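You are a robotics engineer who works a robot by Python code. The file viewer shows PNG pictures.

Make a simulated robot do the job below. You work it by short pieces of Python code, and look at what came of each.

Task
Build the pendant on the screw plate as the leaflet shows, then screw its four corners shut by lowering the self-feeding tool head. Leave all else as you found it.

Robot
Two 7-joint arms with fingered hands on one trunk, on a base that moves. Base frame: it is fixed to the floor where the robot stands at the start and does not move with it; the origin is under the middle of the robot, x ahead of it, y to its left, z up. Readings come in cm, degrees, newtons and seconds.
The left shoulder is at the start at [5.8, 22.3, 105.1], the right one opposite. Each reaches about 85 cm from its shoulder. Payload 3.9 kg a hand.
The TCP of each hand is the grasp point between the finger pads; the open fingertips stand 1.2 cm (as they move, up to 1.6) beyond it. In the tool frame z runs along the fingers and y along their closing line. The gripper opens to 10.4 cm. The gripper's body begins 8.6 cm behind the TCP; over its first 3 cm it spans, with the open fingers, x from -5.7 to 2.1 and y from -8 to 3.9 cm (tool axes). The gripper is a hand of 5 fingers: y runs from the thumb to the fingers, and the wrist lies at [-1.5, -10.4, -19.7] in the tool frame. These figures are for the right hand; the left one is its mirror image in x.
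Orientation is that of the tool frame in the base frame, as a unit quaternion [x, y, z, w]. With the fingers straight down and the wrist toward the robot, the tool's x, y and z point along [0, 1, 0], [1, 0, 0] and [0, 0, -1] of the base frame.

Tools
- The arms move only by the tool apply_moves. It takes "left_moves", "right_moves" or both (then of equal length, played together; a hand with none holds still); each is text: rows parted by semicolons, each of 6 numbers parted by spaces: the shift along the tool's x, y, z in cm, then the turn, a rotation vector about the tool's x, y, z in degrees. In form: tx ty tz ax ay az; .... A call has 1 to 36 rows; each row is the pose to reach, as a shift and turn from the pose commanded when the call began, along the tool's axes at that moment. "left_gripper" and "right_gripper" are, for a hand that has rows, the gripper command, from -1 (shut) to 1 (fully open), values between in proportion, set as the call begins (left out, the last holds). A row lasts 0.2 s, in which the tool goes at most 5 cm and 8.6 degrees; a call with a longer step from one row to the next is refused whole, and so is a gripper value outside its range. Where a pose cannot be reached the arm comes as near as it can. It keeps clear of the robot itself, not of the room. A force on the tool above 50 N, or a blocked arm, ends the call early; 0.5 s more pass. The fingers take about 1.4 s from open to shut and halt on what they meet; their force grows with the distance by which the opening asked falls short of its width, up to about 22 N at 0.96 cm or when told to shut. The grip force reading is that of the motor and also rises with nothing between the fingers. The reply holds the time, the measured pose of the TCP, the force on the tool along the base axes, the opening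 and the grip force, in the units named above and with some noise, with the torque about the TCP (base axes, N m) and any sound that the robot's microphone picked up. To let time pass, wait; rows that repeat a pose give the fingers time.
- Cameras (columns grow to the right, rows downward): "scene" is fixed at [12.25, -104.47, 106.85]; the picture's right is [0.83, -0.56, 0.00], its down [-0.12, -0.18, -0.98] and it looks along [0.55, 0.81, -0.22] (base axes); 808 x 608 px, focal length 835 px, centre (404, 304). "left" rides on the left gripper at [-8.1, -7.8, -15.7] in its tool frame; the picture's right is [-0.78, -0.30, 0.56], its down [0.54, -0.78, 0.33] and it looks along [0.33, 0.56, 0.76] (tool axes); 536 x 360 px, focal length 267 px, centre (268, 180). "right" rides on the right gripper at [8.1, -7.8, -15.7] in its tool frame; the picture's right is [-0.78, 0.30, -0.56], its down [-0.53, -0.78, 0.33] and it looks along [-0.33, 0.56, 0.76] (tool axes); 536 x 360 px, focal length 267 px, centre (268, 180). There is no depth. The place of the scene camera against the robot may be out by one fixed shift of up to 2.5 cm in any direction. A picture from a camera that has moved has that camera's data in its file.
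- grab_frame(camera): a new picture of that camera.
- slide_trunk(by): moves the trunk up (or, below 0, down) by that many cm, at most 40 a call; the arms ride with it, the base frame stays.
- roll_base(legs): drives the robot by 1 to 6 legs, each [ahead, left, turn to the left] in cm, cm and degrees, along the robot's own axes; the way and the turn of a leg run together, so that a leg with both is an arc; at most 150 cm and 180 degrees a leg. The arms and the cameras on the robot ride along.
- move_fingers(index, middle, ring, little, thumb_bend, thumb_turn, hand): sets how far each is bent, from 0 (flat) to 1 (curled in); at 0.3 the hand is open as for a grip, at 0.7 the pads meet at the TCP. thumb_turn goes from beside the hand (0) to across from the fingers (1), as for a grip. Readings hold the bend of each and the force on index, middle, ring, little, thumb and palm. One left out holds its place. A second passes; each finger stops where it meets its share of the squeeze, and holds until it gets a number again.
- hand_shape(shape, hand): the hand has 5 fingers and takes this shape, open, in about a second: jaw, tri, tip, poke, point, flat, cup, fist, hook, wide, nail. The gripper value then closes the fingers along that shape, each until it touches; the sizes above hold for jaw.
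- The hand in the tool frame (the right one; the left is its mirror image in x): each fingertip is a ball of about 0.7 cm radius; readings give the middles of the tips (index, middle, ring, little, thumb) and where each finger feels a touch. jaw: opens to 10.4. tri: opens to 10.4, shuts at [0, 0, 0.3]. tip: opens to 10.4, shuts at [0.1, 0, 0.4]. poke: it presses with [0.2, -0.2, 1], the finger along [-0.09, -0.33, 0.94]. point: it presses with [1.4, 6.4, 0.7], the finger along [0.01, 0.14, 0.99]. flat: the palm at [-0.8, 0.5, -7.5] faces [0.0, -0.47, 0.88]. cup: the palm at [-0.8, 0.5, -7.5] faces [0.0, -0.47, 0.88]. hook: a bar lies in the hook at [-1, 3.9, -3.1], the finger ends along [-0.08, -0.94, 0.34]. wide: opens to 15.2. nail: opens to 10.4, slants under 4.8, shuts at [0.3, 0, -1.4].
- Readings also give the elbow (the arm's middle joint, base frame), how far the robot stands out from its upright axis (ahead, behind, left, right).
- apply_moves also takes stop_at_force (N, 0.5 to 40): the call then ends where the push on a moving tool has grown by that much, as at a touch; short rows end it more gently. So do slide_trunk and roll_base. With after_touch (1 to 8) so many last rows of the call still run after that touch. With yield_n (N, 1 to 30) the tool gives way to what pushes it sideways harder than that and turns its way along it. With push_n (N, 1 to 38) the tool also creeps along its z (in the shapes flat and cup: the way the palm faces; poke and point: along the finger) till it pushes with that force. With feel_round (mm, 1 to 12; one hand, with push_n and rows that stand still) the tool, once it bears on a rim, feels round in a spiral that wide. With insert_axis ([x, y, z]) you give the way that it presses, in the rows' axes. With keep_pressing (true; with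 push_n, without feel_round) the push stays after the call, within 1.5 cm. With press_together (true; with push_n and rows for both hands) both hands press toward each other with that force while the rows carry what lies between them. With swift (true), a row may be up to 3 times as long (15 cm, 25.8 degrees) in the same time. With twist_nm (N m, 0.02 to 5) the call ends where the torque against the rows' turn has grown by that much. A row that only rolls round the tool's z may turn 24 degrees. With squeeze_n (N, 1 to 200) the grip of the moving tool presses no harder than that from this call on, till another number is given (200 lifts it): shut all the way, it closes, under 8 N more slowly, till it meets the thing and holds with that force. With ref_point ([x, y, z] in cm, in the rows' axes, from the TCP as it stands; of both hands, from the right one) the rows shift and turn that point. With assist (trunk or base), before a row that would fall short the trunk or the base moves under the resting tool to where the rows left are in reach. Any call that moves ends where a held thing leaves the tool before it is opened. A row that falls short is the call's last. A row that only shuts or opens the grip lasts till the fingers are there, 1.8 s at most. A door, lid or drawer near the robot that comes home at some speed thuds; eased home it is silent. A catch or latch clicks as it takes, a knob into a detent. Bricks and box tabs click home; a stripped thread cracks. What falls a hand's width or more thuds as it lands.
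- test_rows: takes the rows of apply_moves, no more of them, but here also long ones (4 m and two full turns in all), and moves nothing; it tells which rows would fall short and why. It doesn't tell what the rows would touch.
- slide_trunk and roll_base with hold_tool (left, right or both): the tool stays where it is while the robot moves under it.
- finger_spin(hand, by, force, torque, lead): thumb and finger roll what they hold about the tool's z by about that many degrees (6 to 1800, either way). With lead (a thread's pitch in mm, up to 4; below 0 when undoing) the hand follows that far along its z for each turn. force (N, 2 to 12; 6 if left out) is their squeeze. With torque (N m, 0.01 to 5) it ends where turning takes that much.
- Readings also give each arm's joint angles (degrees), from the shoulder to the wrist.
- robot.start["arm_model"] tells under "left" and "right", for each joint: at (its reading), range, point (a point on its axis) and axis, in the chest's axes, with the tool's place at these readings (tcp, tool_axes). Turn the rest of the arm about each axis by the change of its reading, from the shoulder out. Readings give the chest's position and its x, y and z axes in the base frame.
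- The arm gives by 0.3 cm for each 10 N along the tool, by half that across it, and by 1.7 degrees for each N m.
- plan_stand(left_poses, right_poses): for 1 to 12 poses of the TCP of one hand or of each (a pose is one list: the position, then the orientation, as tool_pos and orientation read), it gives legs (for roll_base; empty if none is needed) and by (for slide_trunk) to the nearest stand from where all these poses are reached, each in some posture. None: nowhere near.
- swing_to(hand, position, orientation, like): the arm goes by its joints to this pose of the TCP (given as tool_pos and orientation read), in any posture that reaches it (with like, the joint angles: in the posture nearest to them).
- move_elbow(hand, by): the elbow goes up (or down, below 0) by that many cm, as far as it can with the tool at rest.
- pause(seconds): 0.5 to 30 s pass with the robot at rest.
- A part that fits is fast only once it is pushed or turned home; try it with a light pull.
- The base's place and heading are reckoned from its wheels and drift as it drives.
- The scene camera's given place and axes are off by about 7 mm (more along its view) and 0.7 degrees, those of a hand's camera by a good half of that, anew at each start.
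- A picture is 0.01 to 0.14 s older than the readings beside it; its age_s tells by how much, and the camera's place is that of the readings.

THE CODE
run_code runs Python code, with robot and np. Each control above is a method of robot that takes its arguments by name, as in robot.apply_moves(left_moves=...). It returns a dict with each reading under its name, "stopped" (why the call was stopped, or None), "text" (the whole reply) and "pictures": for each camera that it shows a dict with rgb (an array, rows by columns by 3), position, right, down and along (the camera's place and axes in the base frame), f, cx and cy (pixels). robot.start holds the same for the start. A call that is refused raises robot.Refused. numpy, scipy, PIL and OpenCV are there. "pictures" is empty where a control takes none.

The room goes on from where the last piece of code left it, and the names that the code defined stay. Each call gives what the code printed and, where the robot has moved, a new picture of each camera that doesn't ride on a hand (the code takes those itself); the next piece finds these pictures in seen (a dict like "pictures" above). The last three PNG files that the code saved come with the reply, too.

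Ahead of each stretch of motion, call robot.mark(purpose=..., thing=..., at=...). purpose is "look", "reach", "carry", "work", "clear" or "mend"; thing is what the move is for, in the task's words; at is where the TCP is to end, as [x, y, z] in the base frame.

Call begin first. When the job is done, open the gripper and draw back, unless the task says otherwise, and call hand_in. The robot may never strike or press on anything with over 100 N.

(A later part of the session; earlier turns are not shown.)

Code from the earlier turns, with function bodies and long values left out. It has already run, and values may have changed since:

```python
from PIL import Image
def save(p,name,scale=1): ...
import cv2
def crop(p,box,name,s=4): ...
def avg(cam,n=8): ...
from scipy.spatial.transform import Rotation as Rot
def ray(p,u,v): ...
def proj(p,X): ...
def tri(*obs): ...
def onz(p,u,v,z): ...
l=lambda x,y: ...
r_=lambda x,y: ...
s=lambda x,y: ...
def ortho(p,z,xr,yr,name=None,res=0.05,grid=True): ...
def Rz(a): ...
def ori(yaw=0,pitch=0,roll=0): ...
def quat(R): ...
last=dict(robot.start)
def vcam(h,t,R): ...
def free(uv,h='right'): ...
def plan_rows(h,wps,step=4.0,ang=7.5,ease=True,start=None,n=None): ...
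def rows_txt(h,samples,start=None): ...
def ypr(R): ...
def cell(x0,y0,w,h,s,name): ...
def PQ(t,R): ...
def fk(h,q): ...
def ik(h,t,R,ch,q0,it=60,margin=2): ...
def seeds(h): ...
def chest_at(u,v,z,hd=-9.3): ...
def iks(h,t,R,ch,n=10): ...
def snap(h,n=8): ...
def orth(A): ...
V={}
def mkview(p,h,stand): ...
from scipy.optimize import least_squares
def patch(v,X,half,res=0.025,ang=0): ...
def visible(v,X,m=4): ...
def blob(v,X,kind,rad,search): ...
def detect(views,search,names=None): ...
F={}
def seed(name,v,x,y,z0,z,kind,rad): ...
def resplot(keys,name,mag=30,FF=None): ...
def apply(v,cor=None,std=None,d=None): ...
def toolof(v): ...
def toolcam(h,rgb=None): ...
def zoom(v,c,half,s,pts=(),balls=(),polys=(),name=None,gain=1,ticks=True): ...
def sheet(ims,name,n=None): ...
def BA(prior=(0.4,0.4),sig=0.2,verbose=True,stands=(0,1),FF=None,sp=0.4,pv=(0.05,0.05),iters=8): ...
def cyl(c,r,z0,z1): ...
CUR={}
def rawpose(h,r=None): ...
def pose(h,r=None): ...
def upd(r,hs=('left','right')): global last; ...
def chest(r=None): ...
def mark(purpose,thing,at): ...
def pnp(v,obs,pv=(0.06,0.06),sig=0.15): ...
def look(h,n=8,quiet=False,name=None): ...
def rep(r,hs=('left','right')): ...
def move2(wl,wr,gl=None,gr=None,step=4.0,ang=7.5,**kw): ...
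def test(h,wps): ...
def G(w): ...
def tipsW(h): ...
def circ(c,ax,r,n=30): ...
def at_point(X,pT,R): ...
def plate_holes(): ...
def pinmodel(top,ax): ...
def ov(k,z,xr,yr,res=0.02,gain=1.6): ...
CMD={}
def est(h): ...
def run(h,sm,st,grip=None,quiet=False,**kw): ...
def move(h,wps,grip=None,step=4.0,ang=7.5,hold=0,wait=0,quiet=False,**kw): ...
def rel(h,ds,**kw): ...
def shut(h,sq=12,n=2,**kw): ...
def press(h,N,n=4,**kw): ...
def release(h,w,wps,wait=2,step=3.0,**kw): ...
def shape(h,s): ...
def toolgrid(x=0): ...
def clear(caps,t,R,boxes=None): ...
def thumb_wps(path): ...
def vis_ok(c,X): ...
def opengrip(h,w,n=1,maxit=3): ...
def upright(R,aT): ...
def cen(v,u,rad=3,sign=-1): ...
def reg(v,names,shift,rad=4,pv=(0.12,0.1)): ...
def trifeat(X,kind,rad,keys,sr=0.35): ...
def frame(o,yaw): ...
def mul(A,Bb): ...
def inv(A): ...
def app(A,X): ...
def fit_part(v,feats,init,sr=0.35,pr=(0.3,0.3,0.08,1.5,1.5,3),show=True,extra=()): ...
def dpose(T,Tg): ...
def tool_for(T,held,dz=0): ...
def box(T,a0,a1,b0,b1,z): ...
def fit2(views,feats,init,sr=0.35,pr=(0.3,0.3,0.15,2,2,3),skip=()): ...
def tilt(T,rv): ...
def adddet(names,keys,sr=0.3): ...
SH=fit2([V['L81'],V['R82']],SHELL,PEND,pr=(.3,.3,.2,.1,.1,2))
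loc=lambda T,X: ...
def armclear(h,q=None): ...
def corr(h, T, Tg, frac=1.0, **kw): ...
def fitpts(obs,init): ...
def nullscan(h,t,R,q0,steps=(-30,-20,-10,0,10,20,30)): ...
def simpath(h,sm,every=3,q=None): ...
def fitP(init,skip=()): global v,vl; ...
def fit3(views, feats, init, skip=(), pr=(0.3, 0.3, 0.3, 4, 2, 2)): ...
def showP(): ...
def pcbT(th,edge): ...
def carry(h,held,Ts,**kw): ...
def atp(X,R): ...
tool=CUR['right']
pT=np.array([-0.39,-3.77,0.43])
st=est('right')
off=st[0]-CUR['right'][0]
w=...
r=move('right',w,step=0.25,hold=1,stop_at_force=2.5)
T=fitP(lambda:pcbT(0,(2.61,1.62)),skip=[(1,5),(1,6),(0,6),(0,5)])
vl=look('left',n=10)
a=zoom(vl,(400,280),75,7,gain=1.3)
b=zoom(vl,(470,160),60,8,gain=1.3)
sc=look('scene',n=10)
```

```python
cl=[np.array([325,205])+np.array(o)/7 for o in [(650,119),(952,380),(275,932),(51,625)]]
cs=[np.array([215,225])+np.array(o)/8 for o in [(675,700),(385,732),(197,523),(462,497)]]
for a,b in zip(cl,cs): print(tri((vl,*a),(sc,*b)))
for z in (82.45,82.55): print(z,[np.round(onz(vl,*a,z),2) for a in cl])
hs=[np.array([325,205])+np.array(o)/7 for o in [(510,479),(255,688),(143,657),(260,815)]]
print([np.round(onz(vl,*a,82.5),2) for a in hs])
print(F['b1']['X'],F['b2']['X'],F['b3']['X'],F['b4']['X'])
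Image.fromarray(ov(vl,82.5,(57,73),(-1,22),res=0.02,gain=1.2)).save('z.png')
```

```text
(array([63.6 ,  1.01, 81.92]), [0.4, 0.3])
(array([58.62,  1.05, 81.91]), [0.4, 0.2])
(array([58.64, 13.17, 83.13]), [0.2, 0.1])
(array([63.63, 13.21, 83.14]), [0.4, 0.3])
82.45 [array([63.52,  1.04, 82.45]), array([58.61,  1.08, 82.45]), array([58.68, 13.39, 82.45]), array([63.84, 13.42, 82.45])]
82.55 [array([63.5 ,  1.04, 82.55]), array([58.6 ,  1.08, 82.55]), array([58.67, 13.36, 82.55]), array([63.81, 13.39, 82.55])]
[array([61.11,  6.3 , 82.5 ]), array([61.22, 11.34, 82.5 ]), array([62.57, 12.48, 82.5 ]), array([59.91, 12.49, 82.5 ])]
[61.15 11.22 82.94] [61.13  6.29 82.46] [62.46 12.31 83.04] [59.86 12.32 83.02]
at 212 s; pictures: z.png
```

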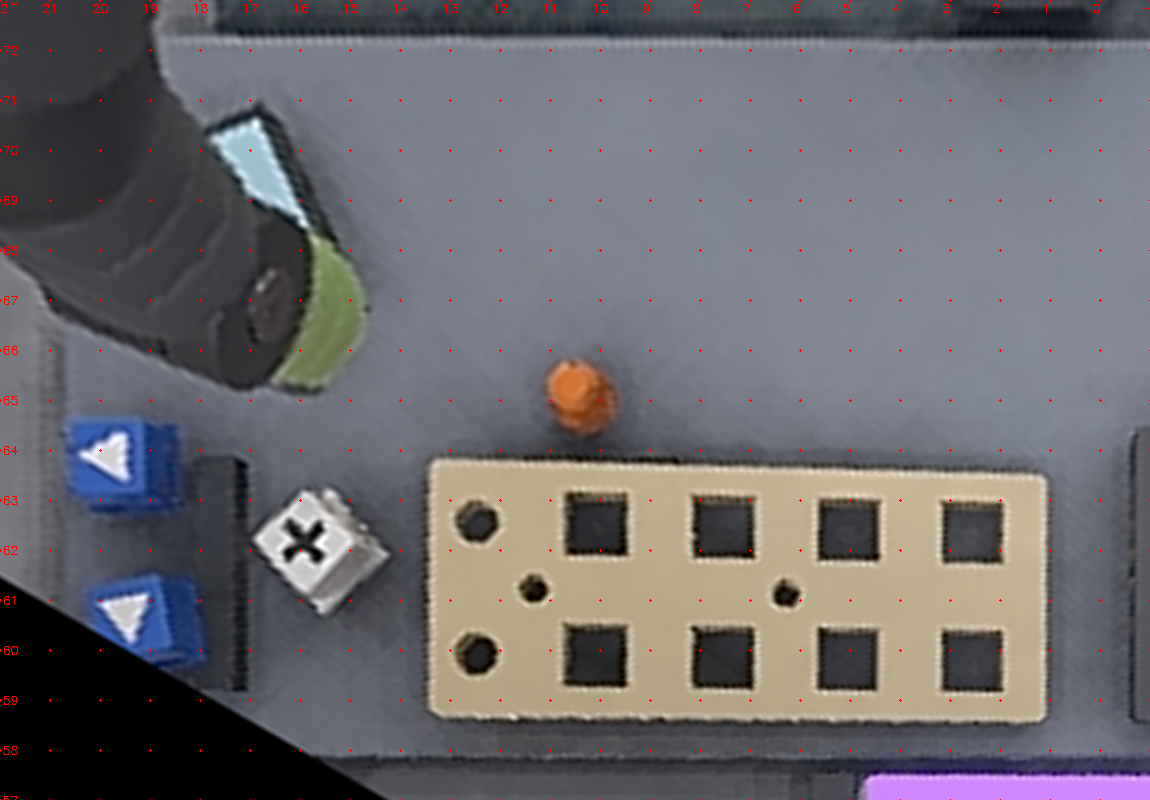

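```python
print(tri((vl,442.1,294.3),(sc,246.3,315.9)),tri((vl,460.7,313.3),(sc,233.1,318.1)))
mod=[(-7.3,-2.5),(-7.3,2.5),(4.88,2.5),(4.88,-2.5)]
ob=[(vl,np.array([*m,0]),c) for m,c in zip(mod,cl)]+[(sc,np.array([*m,0]),c) for m,c in zip(mod,cs)]+[(vl,np.array([*m,0]),c) for m,c in zip([(-2.1,0),(2.9,0),(3.98,-1.3),(3.98,1.3)],hs)]
GP=fitpts(ob,frame([61.1,8.3,82.6],90));print(GP[0],Rot.from_matrix(GP[1]).as_euler('ZYX',degrees=True))
pl=[box(GP,-7.3,4.88,-2.5,2.5,0),box(GP,-7.3,4.88,-2.5,2.5,-.75)]+[box(GP,a-.63,a+.63,b-.63,b+.63,0) for a in (-5.84,-3.33,-.83,1.68) for b in (-1.3,1.3)]
sheet([zoom(vl,(400,280),75,6,polys=pl,gain=1.3),zoom(sc,(270,305),45,10,polys=pl[:2],gain=1.3)],'z.png')
ims=[]
for k,c in [(vl,(63.9,-4.7)),(vl,(66.3,-8.5)),(vl,(60.2,-7.3)),(vl,(70.9,-8.1)),(vl,(63.8,19.5)),(vl,(60.7,19.2)),(vl,(62.1,15.5))]:
    ims.append(ov(k,83.13,(c[0]-2,c[0]+2.001),(c[1]-2,c[1]+2.001),res=0.01,gain=1.3)[:400,:400])
ks=[k for k in V if k[0]=='R' and visible(V[k],np.array([68,-28.5,83.1]),10)];print([(k,round(np.linalg.norm(V[k]['position']-[68,-28.5,83.1]))) for k in ks])
ims.append(ov(ks[-1],83.13,(66,70.001),(-30.5,-26.499),res=0.01,gain=1.3)[:400,:400])
sheet(ims,'k.png',4)
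```

```text
(array([57.39,  4.72, 81.33]), [1.3, 0.8]) (array([55.5 ,  4.74, 81.23]), [0.2, 0.1])
rms 0.2712849686997259
[61.14  8.34 82.65] [89.89 -5.79 -0.23]
[('R1', 45), ('R5', 46), ('R6', 45), ('R23', 45), ('R37', 45), ('R41', 45), ('R45', 45), ('R68', 45), ('R71', 45), ('R74', 45), ('R76', 45), ('R78', 45), ('R80', 45), ('R82', 45), ('R83', 27), ('R84', 24), ('R87', 24), ('R89', 25), ('R118', 41), ('R120', 40), ('R121', 40), ('R136', 41), ('R138', 43), ('R139', 42)]
at 212 s; pictures: z.png, k.png
```

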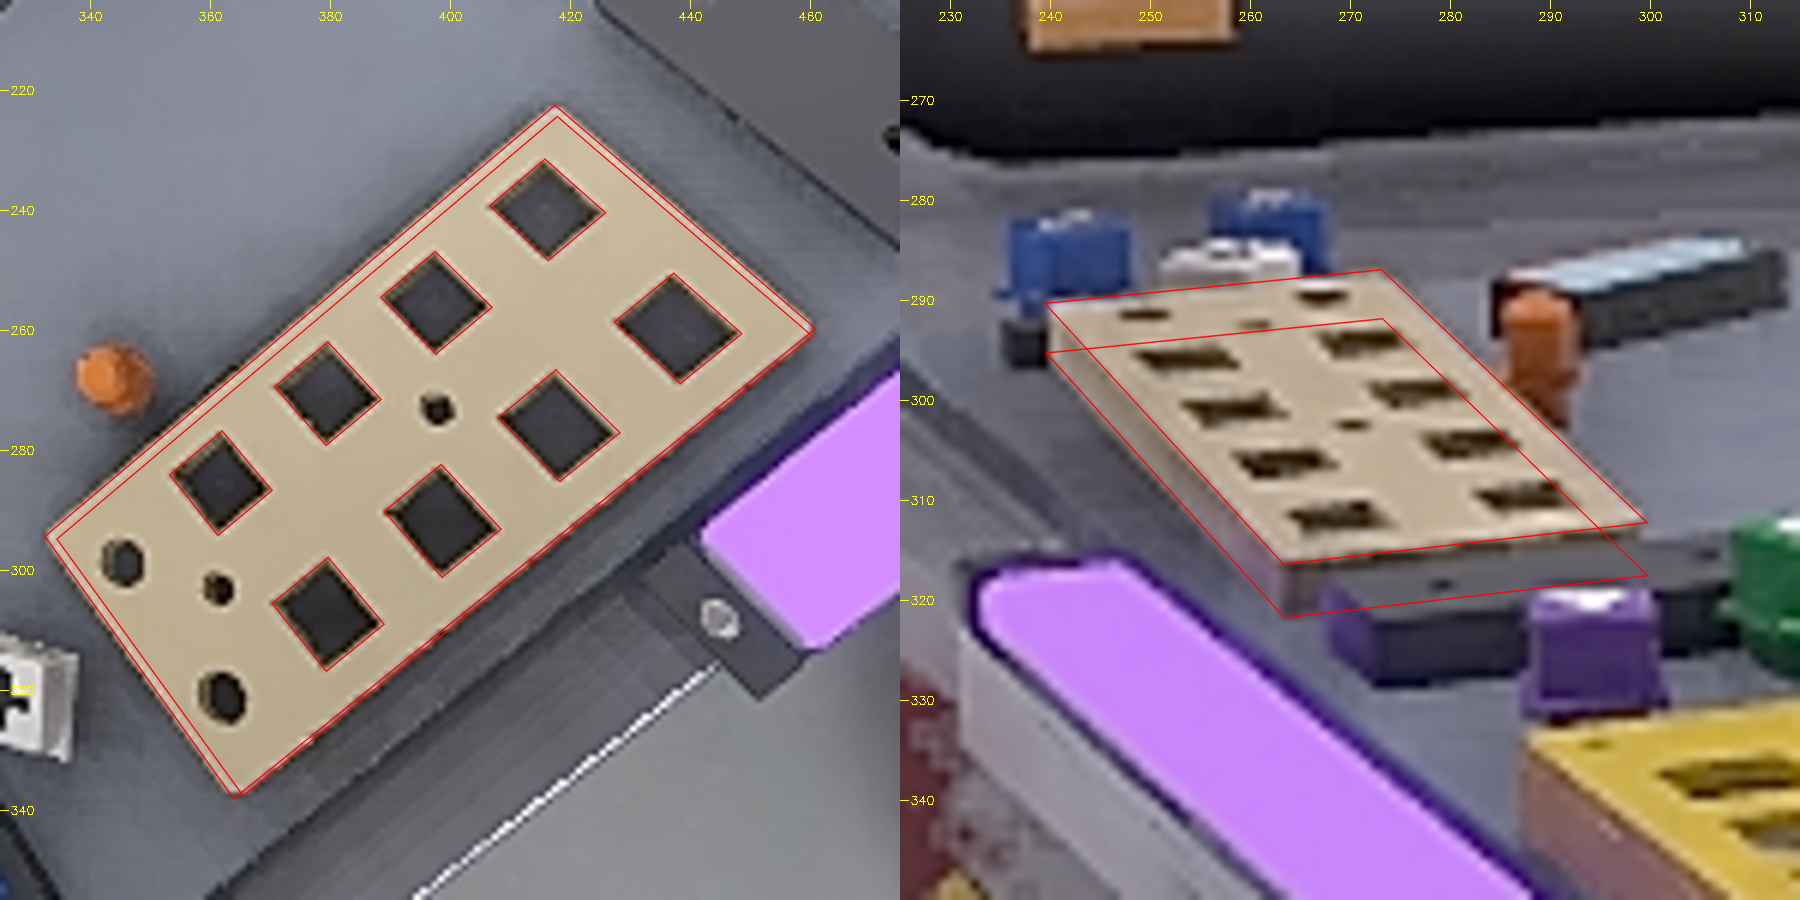

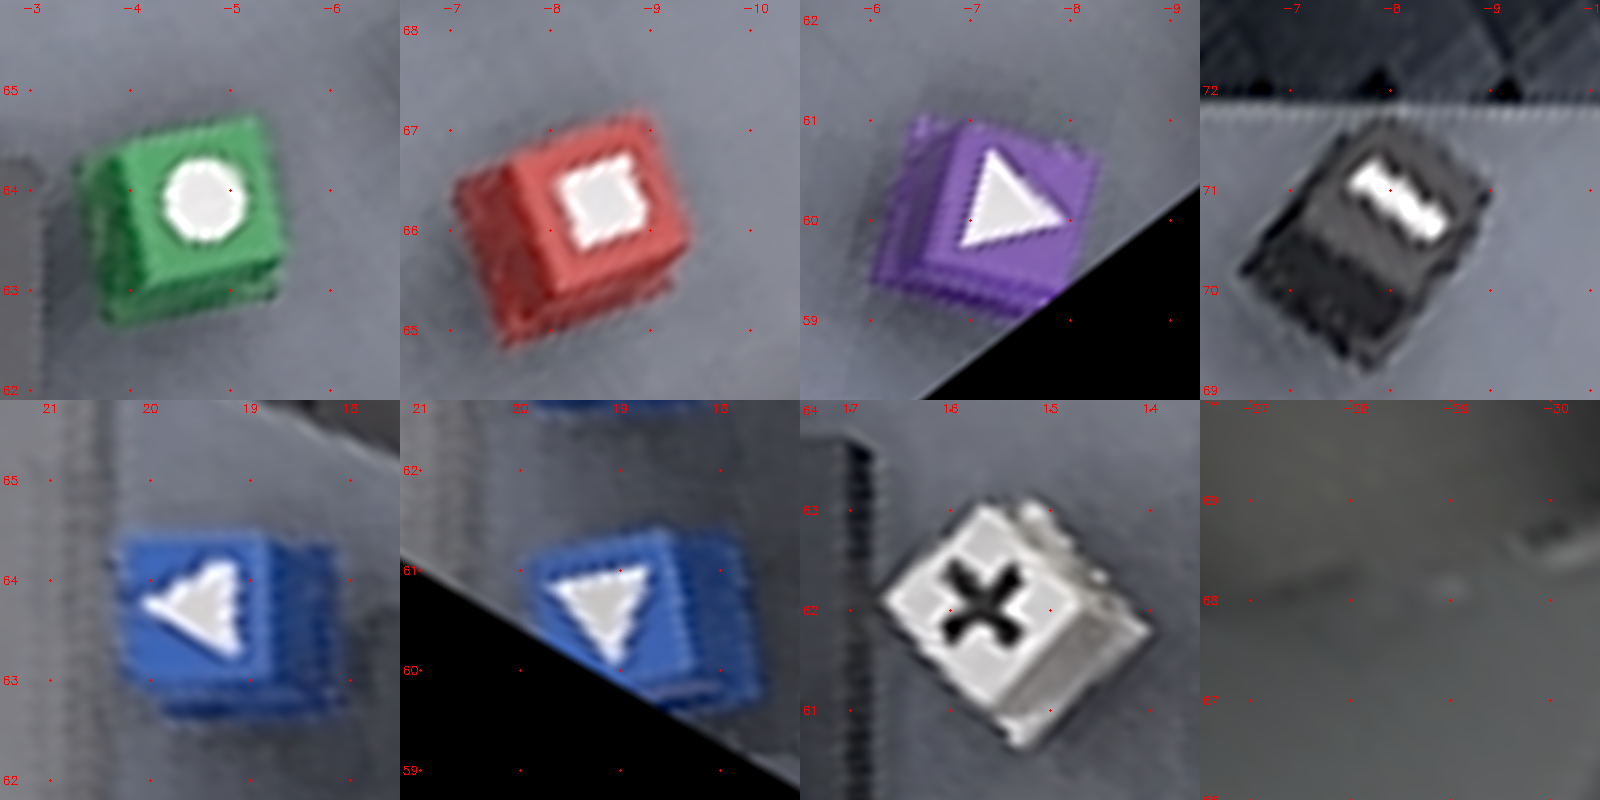

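```python
gG=(np.array([-1.25,0,0.04]),ori(-90,0,0))
Tg=mul(GP,gG);print(Tg[0],ypr(Tg[1]))
mark('reach','guide plate',Tg[0])
t,R=pose('right')
wr=[(t+[0,0,3.5],R),(np.array([80,-17,98.5]),ori(-45,0)),(np.array([72,-18,99]),ori(10,0))]
wl=[(Tg[0]+[0,0,3.2],Tg[1])]
r=move2(wl,wr,gl=G(6.4),gr=G(3),step=3,ang=8)
CMD.pop('left',None);CMD.pop('right',None)
vl=look('left');v=look('right',name='r.png')
print([loc(GP,x) for x in tipsW('left')])
save(vl,'l.png',2.5)
```

```text
[61.13  7.09 82.57] [-0.13  0.23  5.79]
left t=215.2 [61.14  7.11 85.87] ypr [-0.08  0.34  5.88] F [-0.39 -0.06  0.3 ] T [-0.02 -0.02 -0.01] w 6.47 g 0.0 ff [0.1, 0.0, 0.1, 0.0, 0.0, 0.0] q [65.2, 47.1, -89.8, 138.6, 25.5, -95.9, 86.8] elb [ 49.59  36.67 106.16]
right t=215.2 [ 71.95 -17.95  99.03] ypr [10.5   0.25  0.4 ] F [0.36 0.26 0.2 ] T [-0.01  0.03  0.01] w 2.82 g 0.0 ff [0.0, 0.0, 0.0, 0.1, 0.1, 0.0] q [106.2, 41.2, -102.3, 120.9, 60.8, -70.1, 77.2] elb [ 53.62 -50.48 122.52]
L143 n 8 med 0.11 d [-0.08 -0.01  0.03  0.04  0.02  0.04] tool [61.12  7.16 85.79] [-0.07  0.26  5.85] raw-tool [ 0.02 -0.05  0.08]
R144 n 17 med 0.13 d [-0.06  0.02  0.03  0.01 -0.07 -0.01] tool [ 72.04 -17.98  99.05] [10.29  0.26  0.45] raw-tool [-0.08  0.03 -0.02]
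[array([-1.8 , -3.84,  2.84]), array([ 0.03, -3.87,  2.83]), array([1.69, 0.76, 8.93]), array([2.7 , 0.8 , 9.46]), array([-0.84,  3.99,  2.88])]
at 215 s; pictures: scene, r.png, l.png
```

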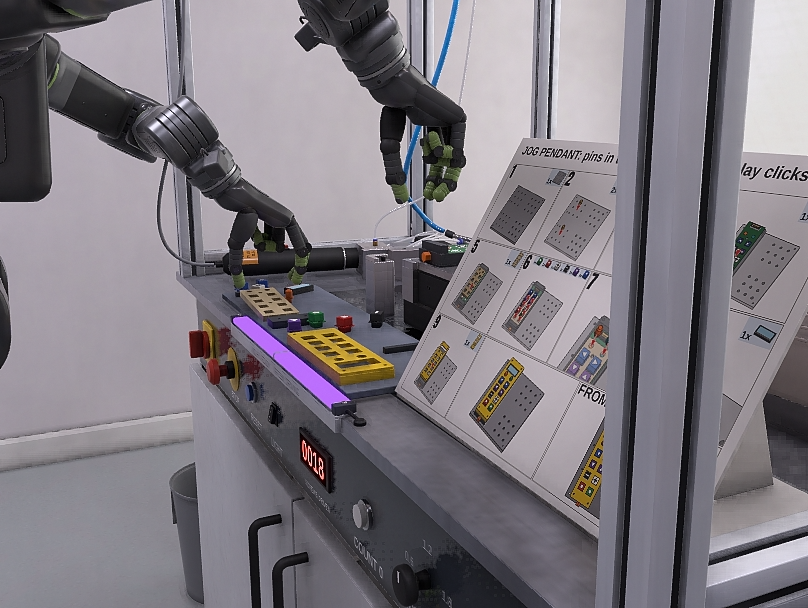

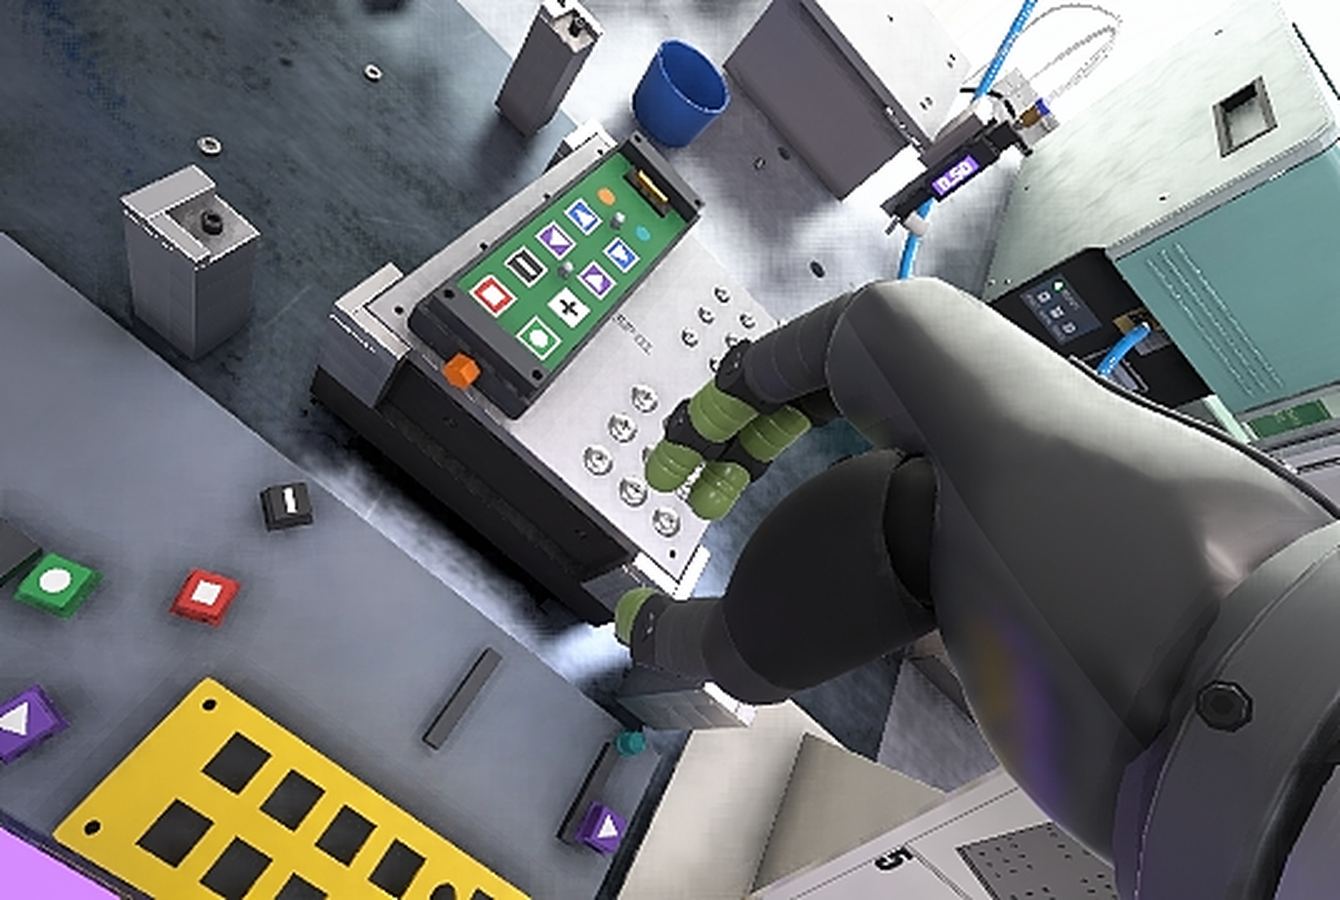

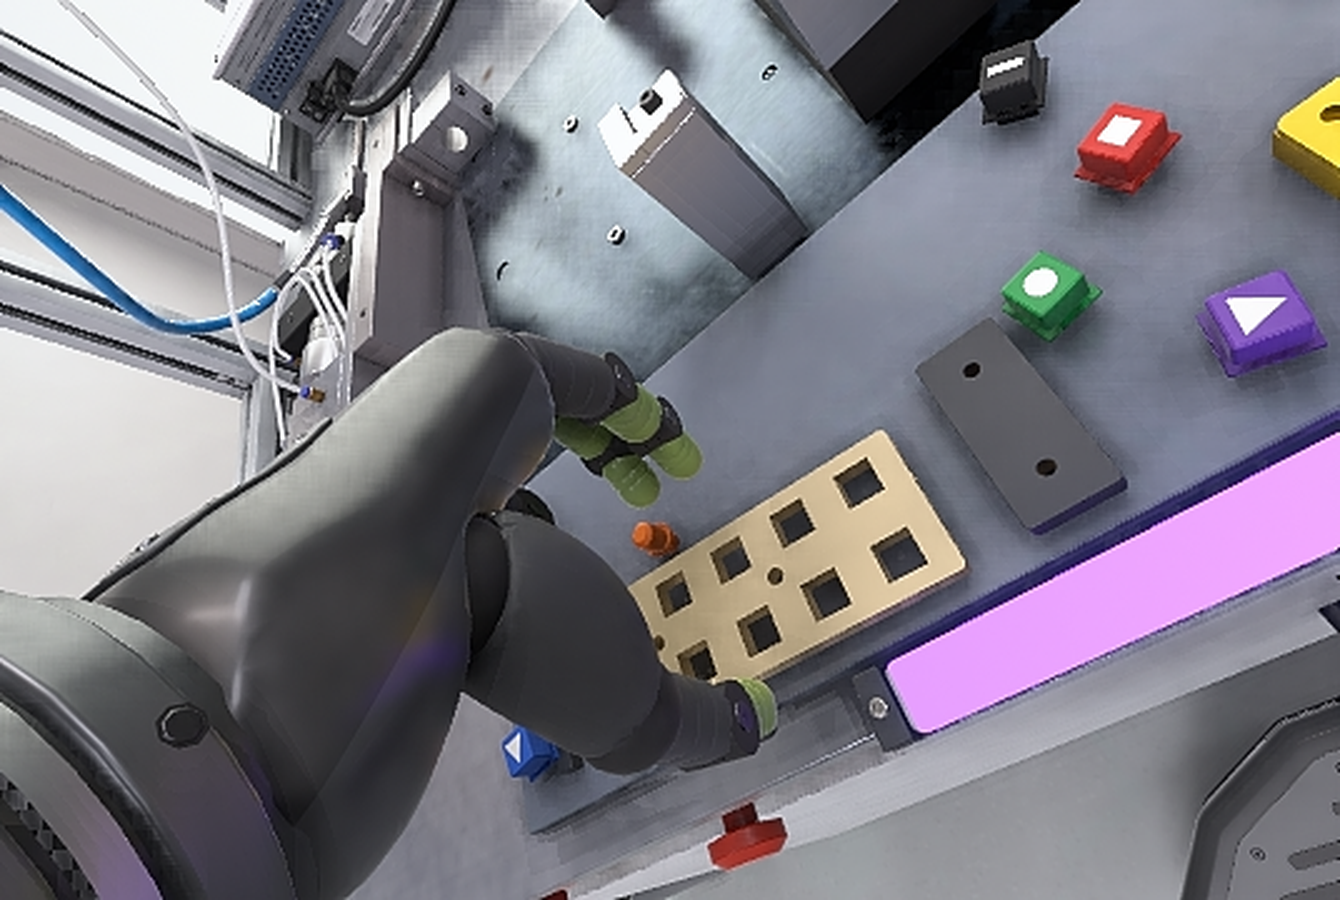

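```python
def sq(a,b,h,z,hb=None):
    hb=hb or h;P=np.array([[a-h,b-hb,z],[a+h,b-hb,z],[a+h,b+hb,z],[a-h,b+hb,z]]);return [(P[i],P[(i+1)%4]) for i in range(4)]
def ring(a,b,r,z,n=8):
    t=np.linspace(0,2*np.pi,n+1);P=np.c_[a+r*np.cos(t)/np.cos(np.pi/n)**0.67,b+r*np.sin(t)/np.cos(np.pi/n)**0.67,np.full(n+1,z)];return [(P[i],P[i+1]) for i in range(n)]
def inball(w,X,balls):
    d=X-w['position'];L=np.linalg.norm(d);d=d/L
    for c,rr in balls:
        s=(c-w['position'])@d
        if s<L+0.3 and np.linalg.norm(c-w['position']-s*d)<rr: return True
    return False
def efit(views,segs,init,pr=(0.3,0.3,0.3,3,3,3),searches=(3,2,1.2,1.0),ds=0.25,thr=10,balls=(),out=None,quiet=False,sig=0.3,cols=None):
    """segs: list of (P,Q[,polarity]) or function(view,T)->list; polarity +1: brighter to the left of P->Q seen from above"""
    T=init
    for s in searches:
        ob=[]
        for iv,w in enumerate(views):
            im=w['rgb'].astype(np.float32)
            for sg in (segs(w,T) if callable(segs) else segs):
                P,Q=sg[:2];pol=sg[2] if len(sg)>2 else 0
                L=np.linalg.norm(Q-P);n=max(1,int(L/ds));ts=(np.arange(n)+0.5)/n
                if n>1: ts=0.5+(ts-0.5)*max(0.3,(L-0.25)/L)
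                a,b=proj(w,app(T,[P,Q]));e=b-a
                if np.linalg.norm(e)<0.8: continue
                e/=np.linalg.norm(e);nn=np.array([e[1],-e[0]])
                for t in ts:
                    X=P+(Q-P)*t;W=app(T,X)
                    if not visible(w,W,2) or inball(w,W,balls): continue
                    u=proj(w,W);ks=np.arange(-s-1,s+1.01,0.25)
                    pts=u[None,None]+ks[None,:,None]*nn+np.array([-0.7,0,0.7])[:,None,None]*e-0.5
                    pf=cv2.remap(im,pts[...,0].astype(np.float32),pts[...,1].astype(np.float32),cv2.INTER_CUBIC).mean(0)
                    g=pf[6:]-pf[:-6];kk=ks[3:-3]
                    m=np.linalg.norm(g,axis=1)/1.73 if pol==0 else pol*(g.mean(1) if cols is None else g@cols)
                    mm=m*np.exp(-0.5*(kk/(s*1.0))**2);i=int(np.argmax(mm))
                    while 0<i<len(m)-1 and max(m[i-1],m[i+1])>m[i]: i+=1 if m[i+1]>m[i-1] else -1
                    if i in (0,len(m)-1) or m[i]<thr: continue
                    k=kk[i]+0.25*0.5*(m[i-1]-m[i+1])/min(m[i-1]-2*m[i]+m[i+1],-1e-6)
                    ob.append((iv,X,u+k*nn,nn,min(1,m[i]/40)))
        if len(ob)<5: print('efit: few',len(ob));return T
        iv=np.array([o[0] for o in ob]);X=np.array([o[1] for o in ob]);U=np.array([o[2] for o in ob]);N=np.array([o[3] for o in ob]);Wt=np.array([o[4] for o in ob])
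        mk=lambda d:(init[0]+d[:3],Rot.from_rotvec(d[3:],degrees=True).as_matrix()@init[1])
        def err(d):
            W=app(mk(d),X);e=np.zeros(len(X))
            for i,w in enumerate(views): m=iv==i;e[m]=((proj(w,W[m])-U[m])*N[m]).sum(1)
            return e
        def res(d):
            e=err(d)/sig;return np.r_[0.6*Wt*np.sign(e)*np.sqrt(2*np.log1p(e*e/2)),d/np.array(pr)]
        d=least_squares(res,np.zeros(6)).x;T=mk(d)
    e=err(d)
    if not quiet: print('efit d',np.round(d,2),[(int((iv==i).sum()),round(float(np.median(np.abs(e[iv==i]))),2) if (iv==i).any() else None) for i in range(len(views))])
    return T
KA=(-5.84,-3.33,-.83,1.68)
GSEG=[(*s,-1) for a in KA for b in (-1.3,1.3) for s in sq(a,b,.64,0)]+[(*s,1) for s in sq(-1.21,0,6.09,0,2.5)]
def segpl(T,segs): return [app(T,[s[0],s[1]]) for s in segs]
G2=efit([vl,V['L141']],GSEG,GP,ds=0.4);print(dpose(G2,GP))
zoom(vl,(315,225),80,7,polys=segpl(G2,GSEG),gain=1.2,name='z.png');
```

```text
efit d [ 0.    0.01  0.04 -0.34 -0.04 -0.09] [(152, 0.21), (180, 0.25)]
[ 0.    0.01  0.04 -0.34 -0.04 -0.09]
at 215 s; pictures: z.png
```

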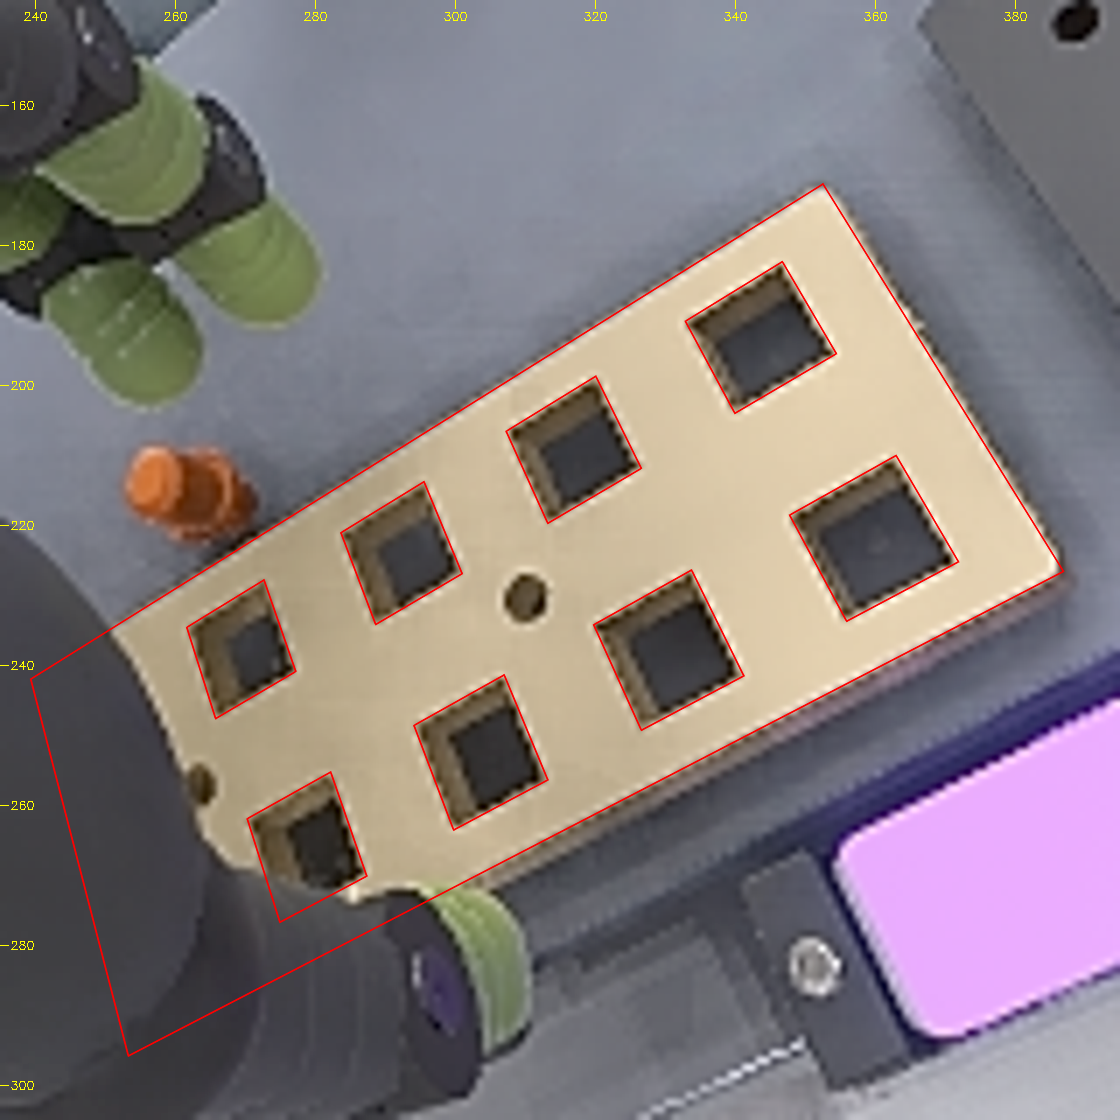

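```python
GP=G2
GSEG=[(*s,-1) for a in KA for b in (-1.3,1.3) for s in sq(a,b,.62,0)]+[(*s,1) for s in sq(-1.21,0,6.09,0,2.5)]
for n in ('b1','b2','b3','b4'): F[n]['gone']=True
Tg=mul(GP,(np.array([-1.25,0,0.05]),ori(-90,0,0)))
r=corr('left',vl['tool'],Tg,step=0.9,hold=2,stop_at_force=3)
vl=look('left',n=4);tp=np.array([loc(GP,x) for x in tipsW('left')]);print(tp[[0,1,4]])
dz=-0.34-tp[[0,1,4],2]@[.25,.25,.5];db=-(tp[[0,1,4],1]@[.25,.25,.5]);print(db,dz)
if abs(dz)<0.12 and abs(db)<0.2:
    r=shut('left',8,3)
    vl=look('left',n=4);G2=efit([vl],GSEG,GP,ds=0.4);print(dpose(G2,GP))
    heldG=mul(inv(vl['tool']),G2);print(heldG)
```

```text
left t=217.1 [61.29  6.98 82.56] ypr [-0.14 -0.04  5.45] F [ 0.77  0.23 -0.3 ] T [0.03 0.   0.01] w 6.47 g 0.0 ff [0.1, 0.0, 0.1, 0.1, 0.1, 0.0] q [61.3, 46.8, -92.2, 135.2, 20.2, -92.3, 87.3] elb [ 48.45  36.61 104.75]
  >> left_mean force [0.44, 0.3, 0.03]
L145 n 5 med 0.19 d [-0.04  0.12 -0.04  0.01 -0.03  0.03] tool [61.12  6.96 82.51] [-0.07  0.02  5.44] raw-tool [0.17 0.02 0.05]
[[-2.34 -3.82 -0.47]
 [-0.51 -3.86 -0.48]
 [-1.39  4.01 -0.39]]
-0.0871115070110915 0.09026860404375464
left t=218.8 [61.29  6.98 82.57] ypr [-0.14 -0.04  5.45] F [ 0.02 -0.1   0.1 ] T [ 0.06 -0.04 -0.03] w 4.23 g 8.7 ff [4.3, 3.9, 0.1, 0.0, 8.1, 0.0] q [61.3, 46.8, -92.2, 135.2, 20.2, -92.2, 87.4] elb [ 48.45  36.61 104.75]
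  >> left_mean force [-0.17, -0.14, 0.04]
  >> left_touch [[-0.78, 2.14, 0.42], [0.92, 2.19, 0.44], None, None, [0.02, -2.83, 0.24]]
[[-0.72, 2.7, 0.41], [0.91, 2.71, 0.41], [2.5, -0.64, -6.11], [3.57, -0.68, -6.72], [-0.02, -3.25, 0.29]]
L146 n 5 med 0.18 d [-0.03  0.13 -0.05  0.   -0.03  0.03] tool [61.13  6.95 82.51] [-0.07  0.04  5.42] raw-tool [0.17 0.03 0.06]
efit d [-0.31 -0.03  0.05 -0.29  0.67  0.19] [(123, 0.07)]
[-0.31 -0.03  0.05 -0.29  0.67  0.19]
(array([ 1.37, -0.3 , -0.1 ]), array([[ 1.  ,  0.  ,  0.  ],
       [ 0.  , -1.  ,  0.01],
       [ 0.  , -0.01, -1.  ]]))
at 219 s; pictures: scene
```

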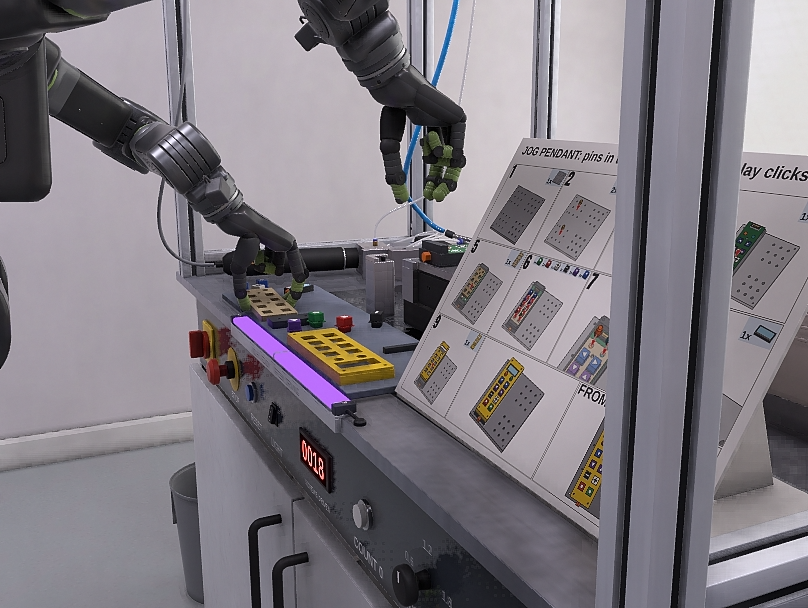

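```python
def at(T,dz=0,da=0,db=0): return (app(T,[da,db,dz]),T[1])
Tg=tool_for(SH,heldG,4.0);print(Tg[0],ypr(Tg[1]))
mark('carry','guide plate',tool_for(SH,heldG,2.9)[0])
t,R=est('left')
wps=[(t+[0,0,1.5],R),(t+[1.5,0,8],ori(-8,0,3)),(np.array([70,2,95]),ori(-40,0,0)),(Tg[0]+[-3,1.5,2.8],ori(-82,0,0)),(Tg[0]+[0,0,1.0],Tg[1]),Tg]
r=move('left',wps,step=3.2,ang=7.5,hold=2)
vl=look('left',n=5);v=look('right',n=5)
G2=efit([vl],GSEG,mul(vl['tool'],heldG),ds=0.4);print(dpose(G2,SH))
G2=efit([vl,v],GSEG,G2,ds=0.4);print(dpose(G2,SH))
sheet([zoom(vl,(315,225),80,6,polys=segpl(G2,GSEG),gain=1.2),zoom(v,proj(v,G2[0]),60,8,polys=segpl(G2,GSEG),gain=1.2)],'z.png')
```

```text
[ 84.92 -10.06  92.92] [-90.11   0.44   0.3 ]
STOPPED: stopped in row 7 (left hand): the held thing left the tool; the commanded pose is now the measured one
left t=220.6 [64.13  5.93 91.56] ypr [-15.23   0.05   2.83] F [ 0.03 -0.2  -0.1 ] T [-0.01  0.02 -0.03] w 1.99 g 0.1 ff [0.0, 0.0, 0.0, 0.1, 0.0, 0.0] q [73.5, 52.2, -82.5, 136.8, 41.2, -81.7, 68.8] elb [ 48.71  39.08 110.1 ]
  >> heard thud, thud
  >> stopped in row 7 (left hand) the held thing left the tool; the commanded pose is now the measured one
L147 n 14 med 0.08 d [ 0.01 -0.02  0.05 -0.01 -0.03 -0.04] tool [64.17  5.87 91.69] [-15.27   0.11   2.63] raw-tool [-0.05  0.06 -0.13]
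R148 n 17 med 0.1 d [-0.06  0.02  0.03  0.   -0.06 -0.02] tool [ 72.05 -18.    99.05] [10.2   0.23  0.47] raw-tool [-0.28  0.11  0.01]
efit d [ 0.01  0.03 -0.08 -2.45  2.9   1.11] [(29, 0.23)]
[-22.04  17.07   2.74   1.62   2.32  75.9 ]
efit d [-0.05 -0.02  0.04 -0.69  0.34 -0.1 ] [(29, 0.21), (0, None)]
[-22.08  17.05   2.79   1.26   3.07  75.77]
at 221 s; pictures: scene, z.png
```

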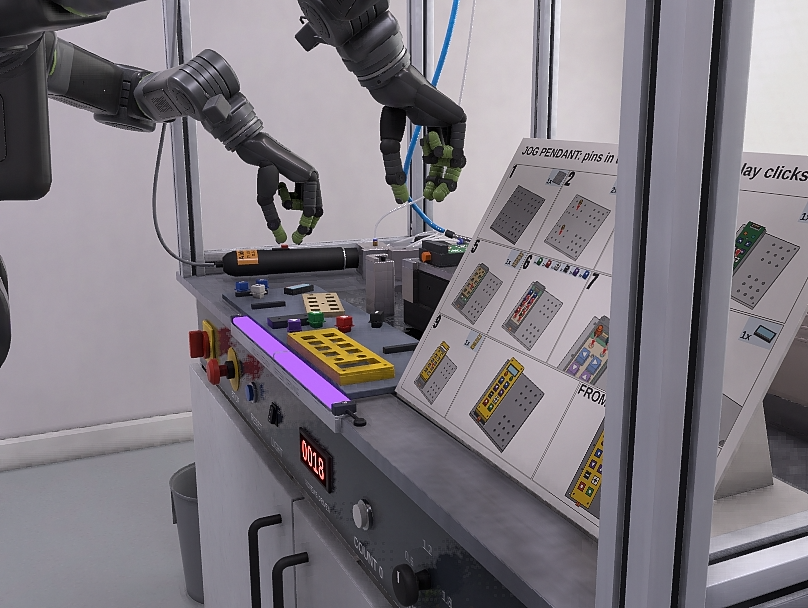

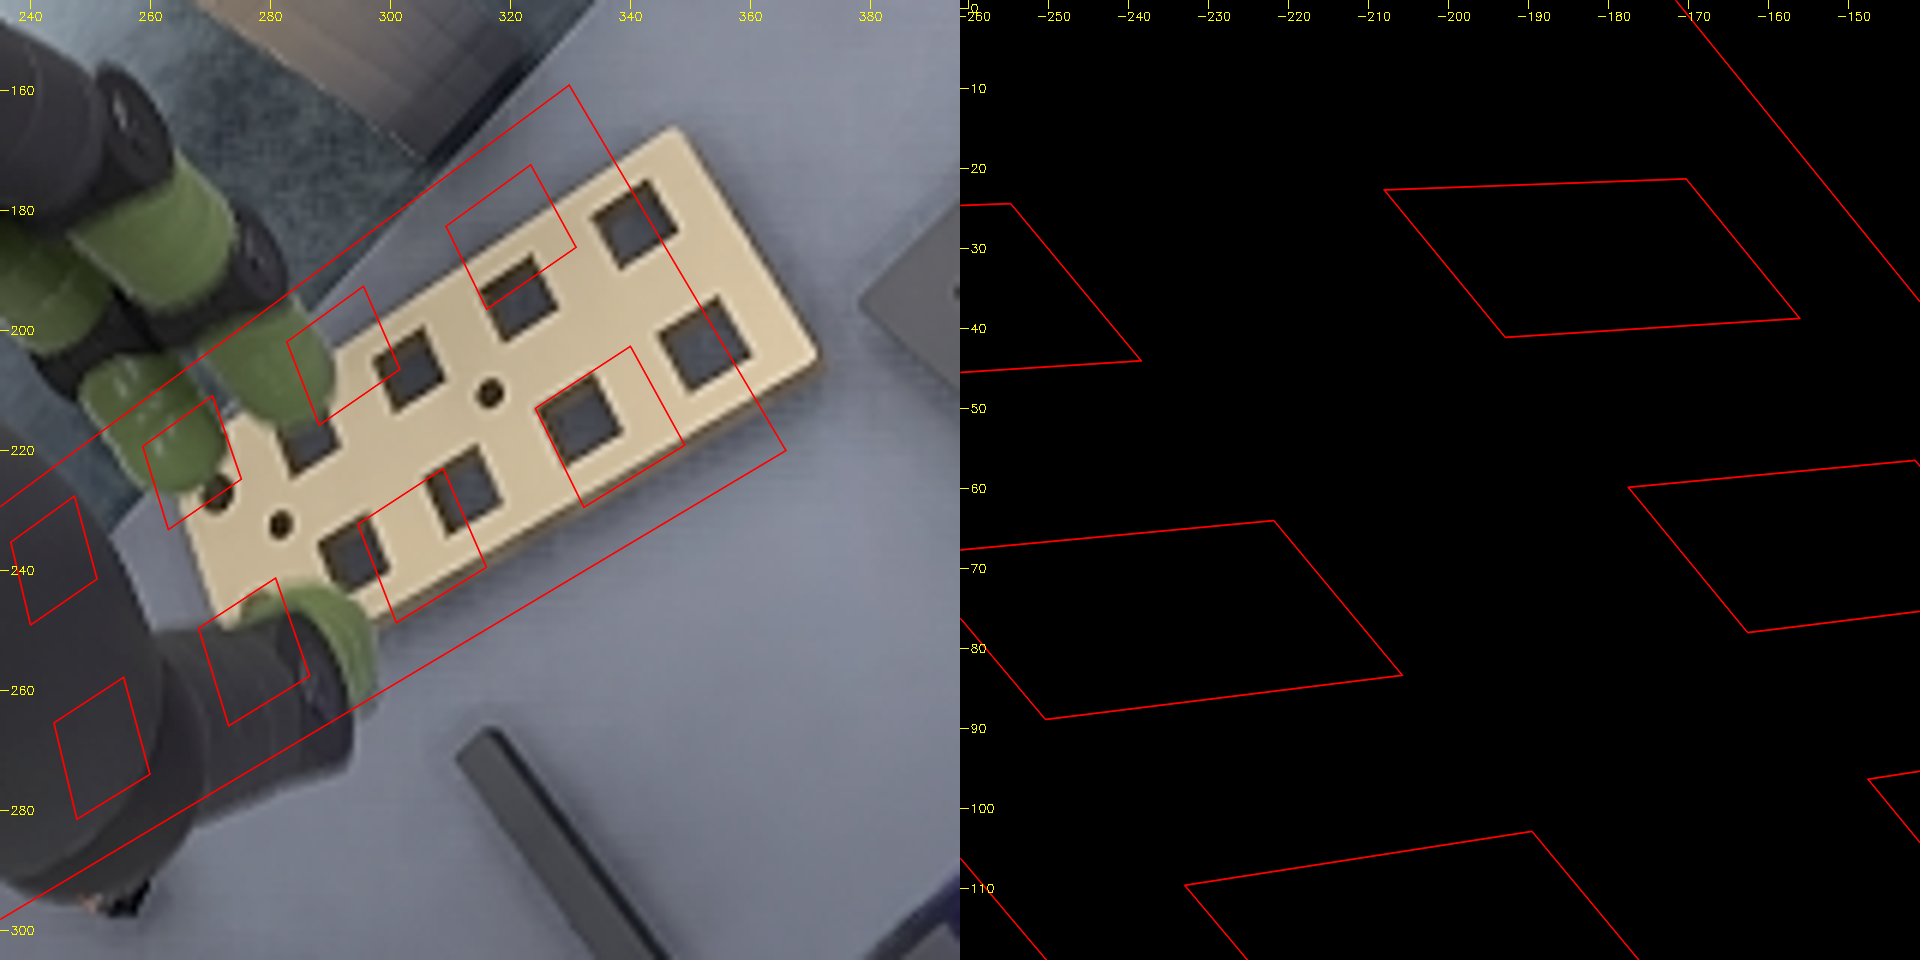

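```python
vl=look('left',n=8,name='l.png');sc=look('scene',n=8)
zoom(sc,(295,305),80,8,name='s.png',gain=1.3);print(r['left_fingertips'],last['left_grip_width'])
```

```text
L149 n 14 med 0.11 d [ 0.   -0.03  0.06  0.04  0.   -0.04] tool [64.23  5.89 91.65] [-15.31   0.15   2.61] raw-tool [-0.1   0.04 -0.09]
[[-0.95, 1.67, 0.41], [0.92, 1.56, 0.4], [2.46, -0.69, -5.47], [3.67, -0.91, -6.19], [-0.01, -1.97, 0.33]] 1.99
at 222 s; pictures: l.png, s.png
```

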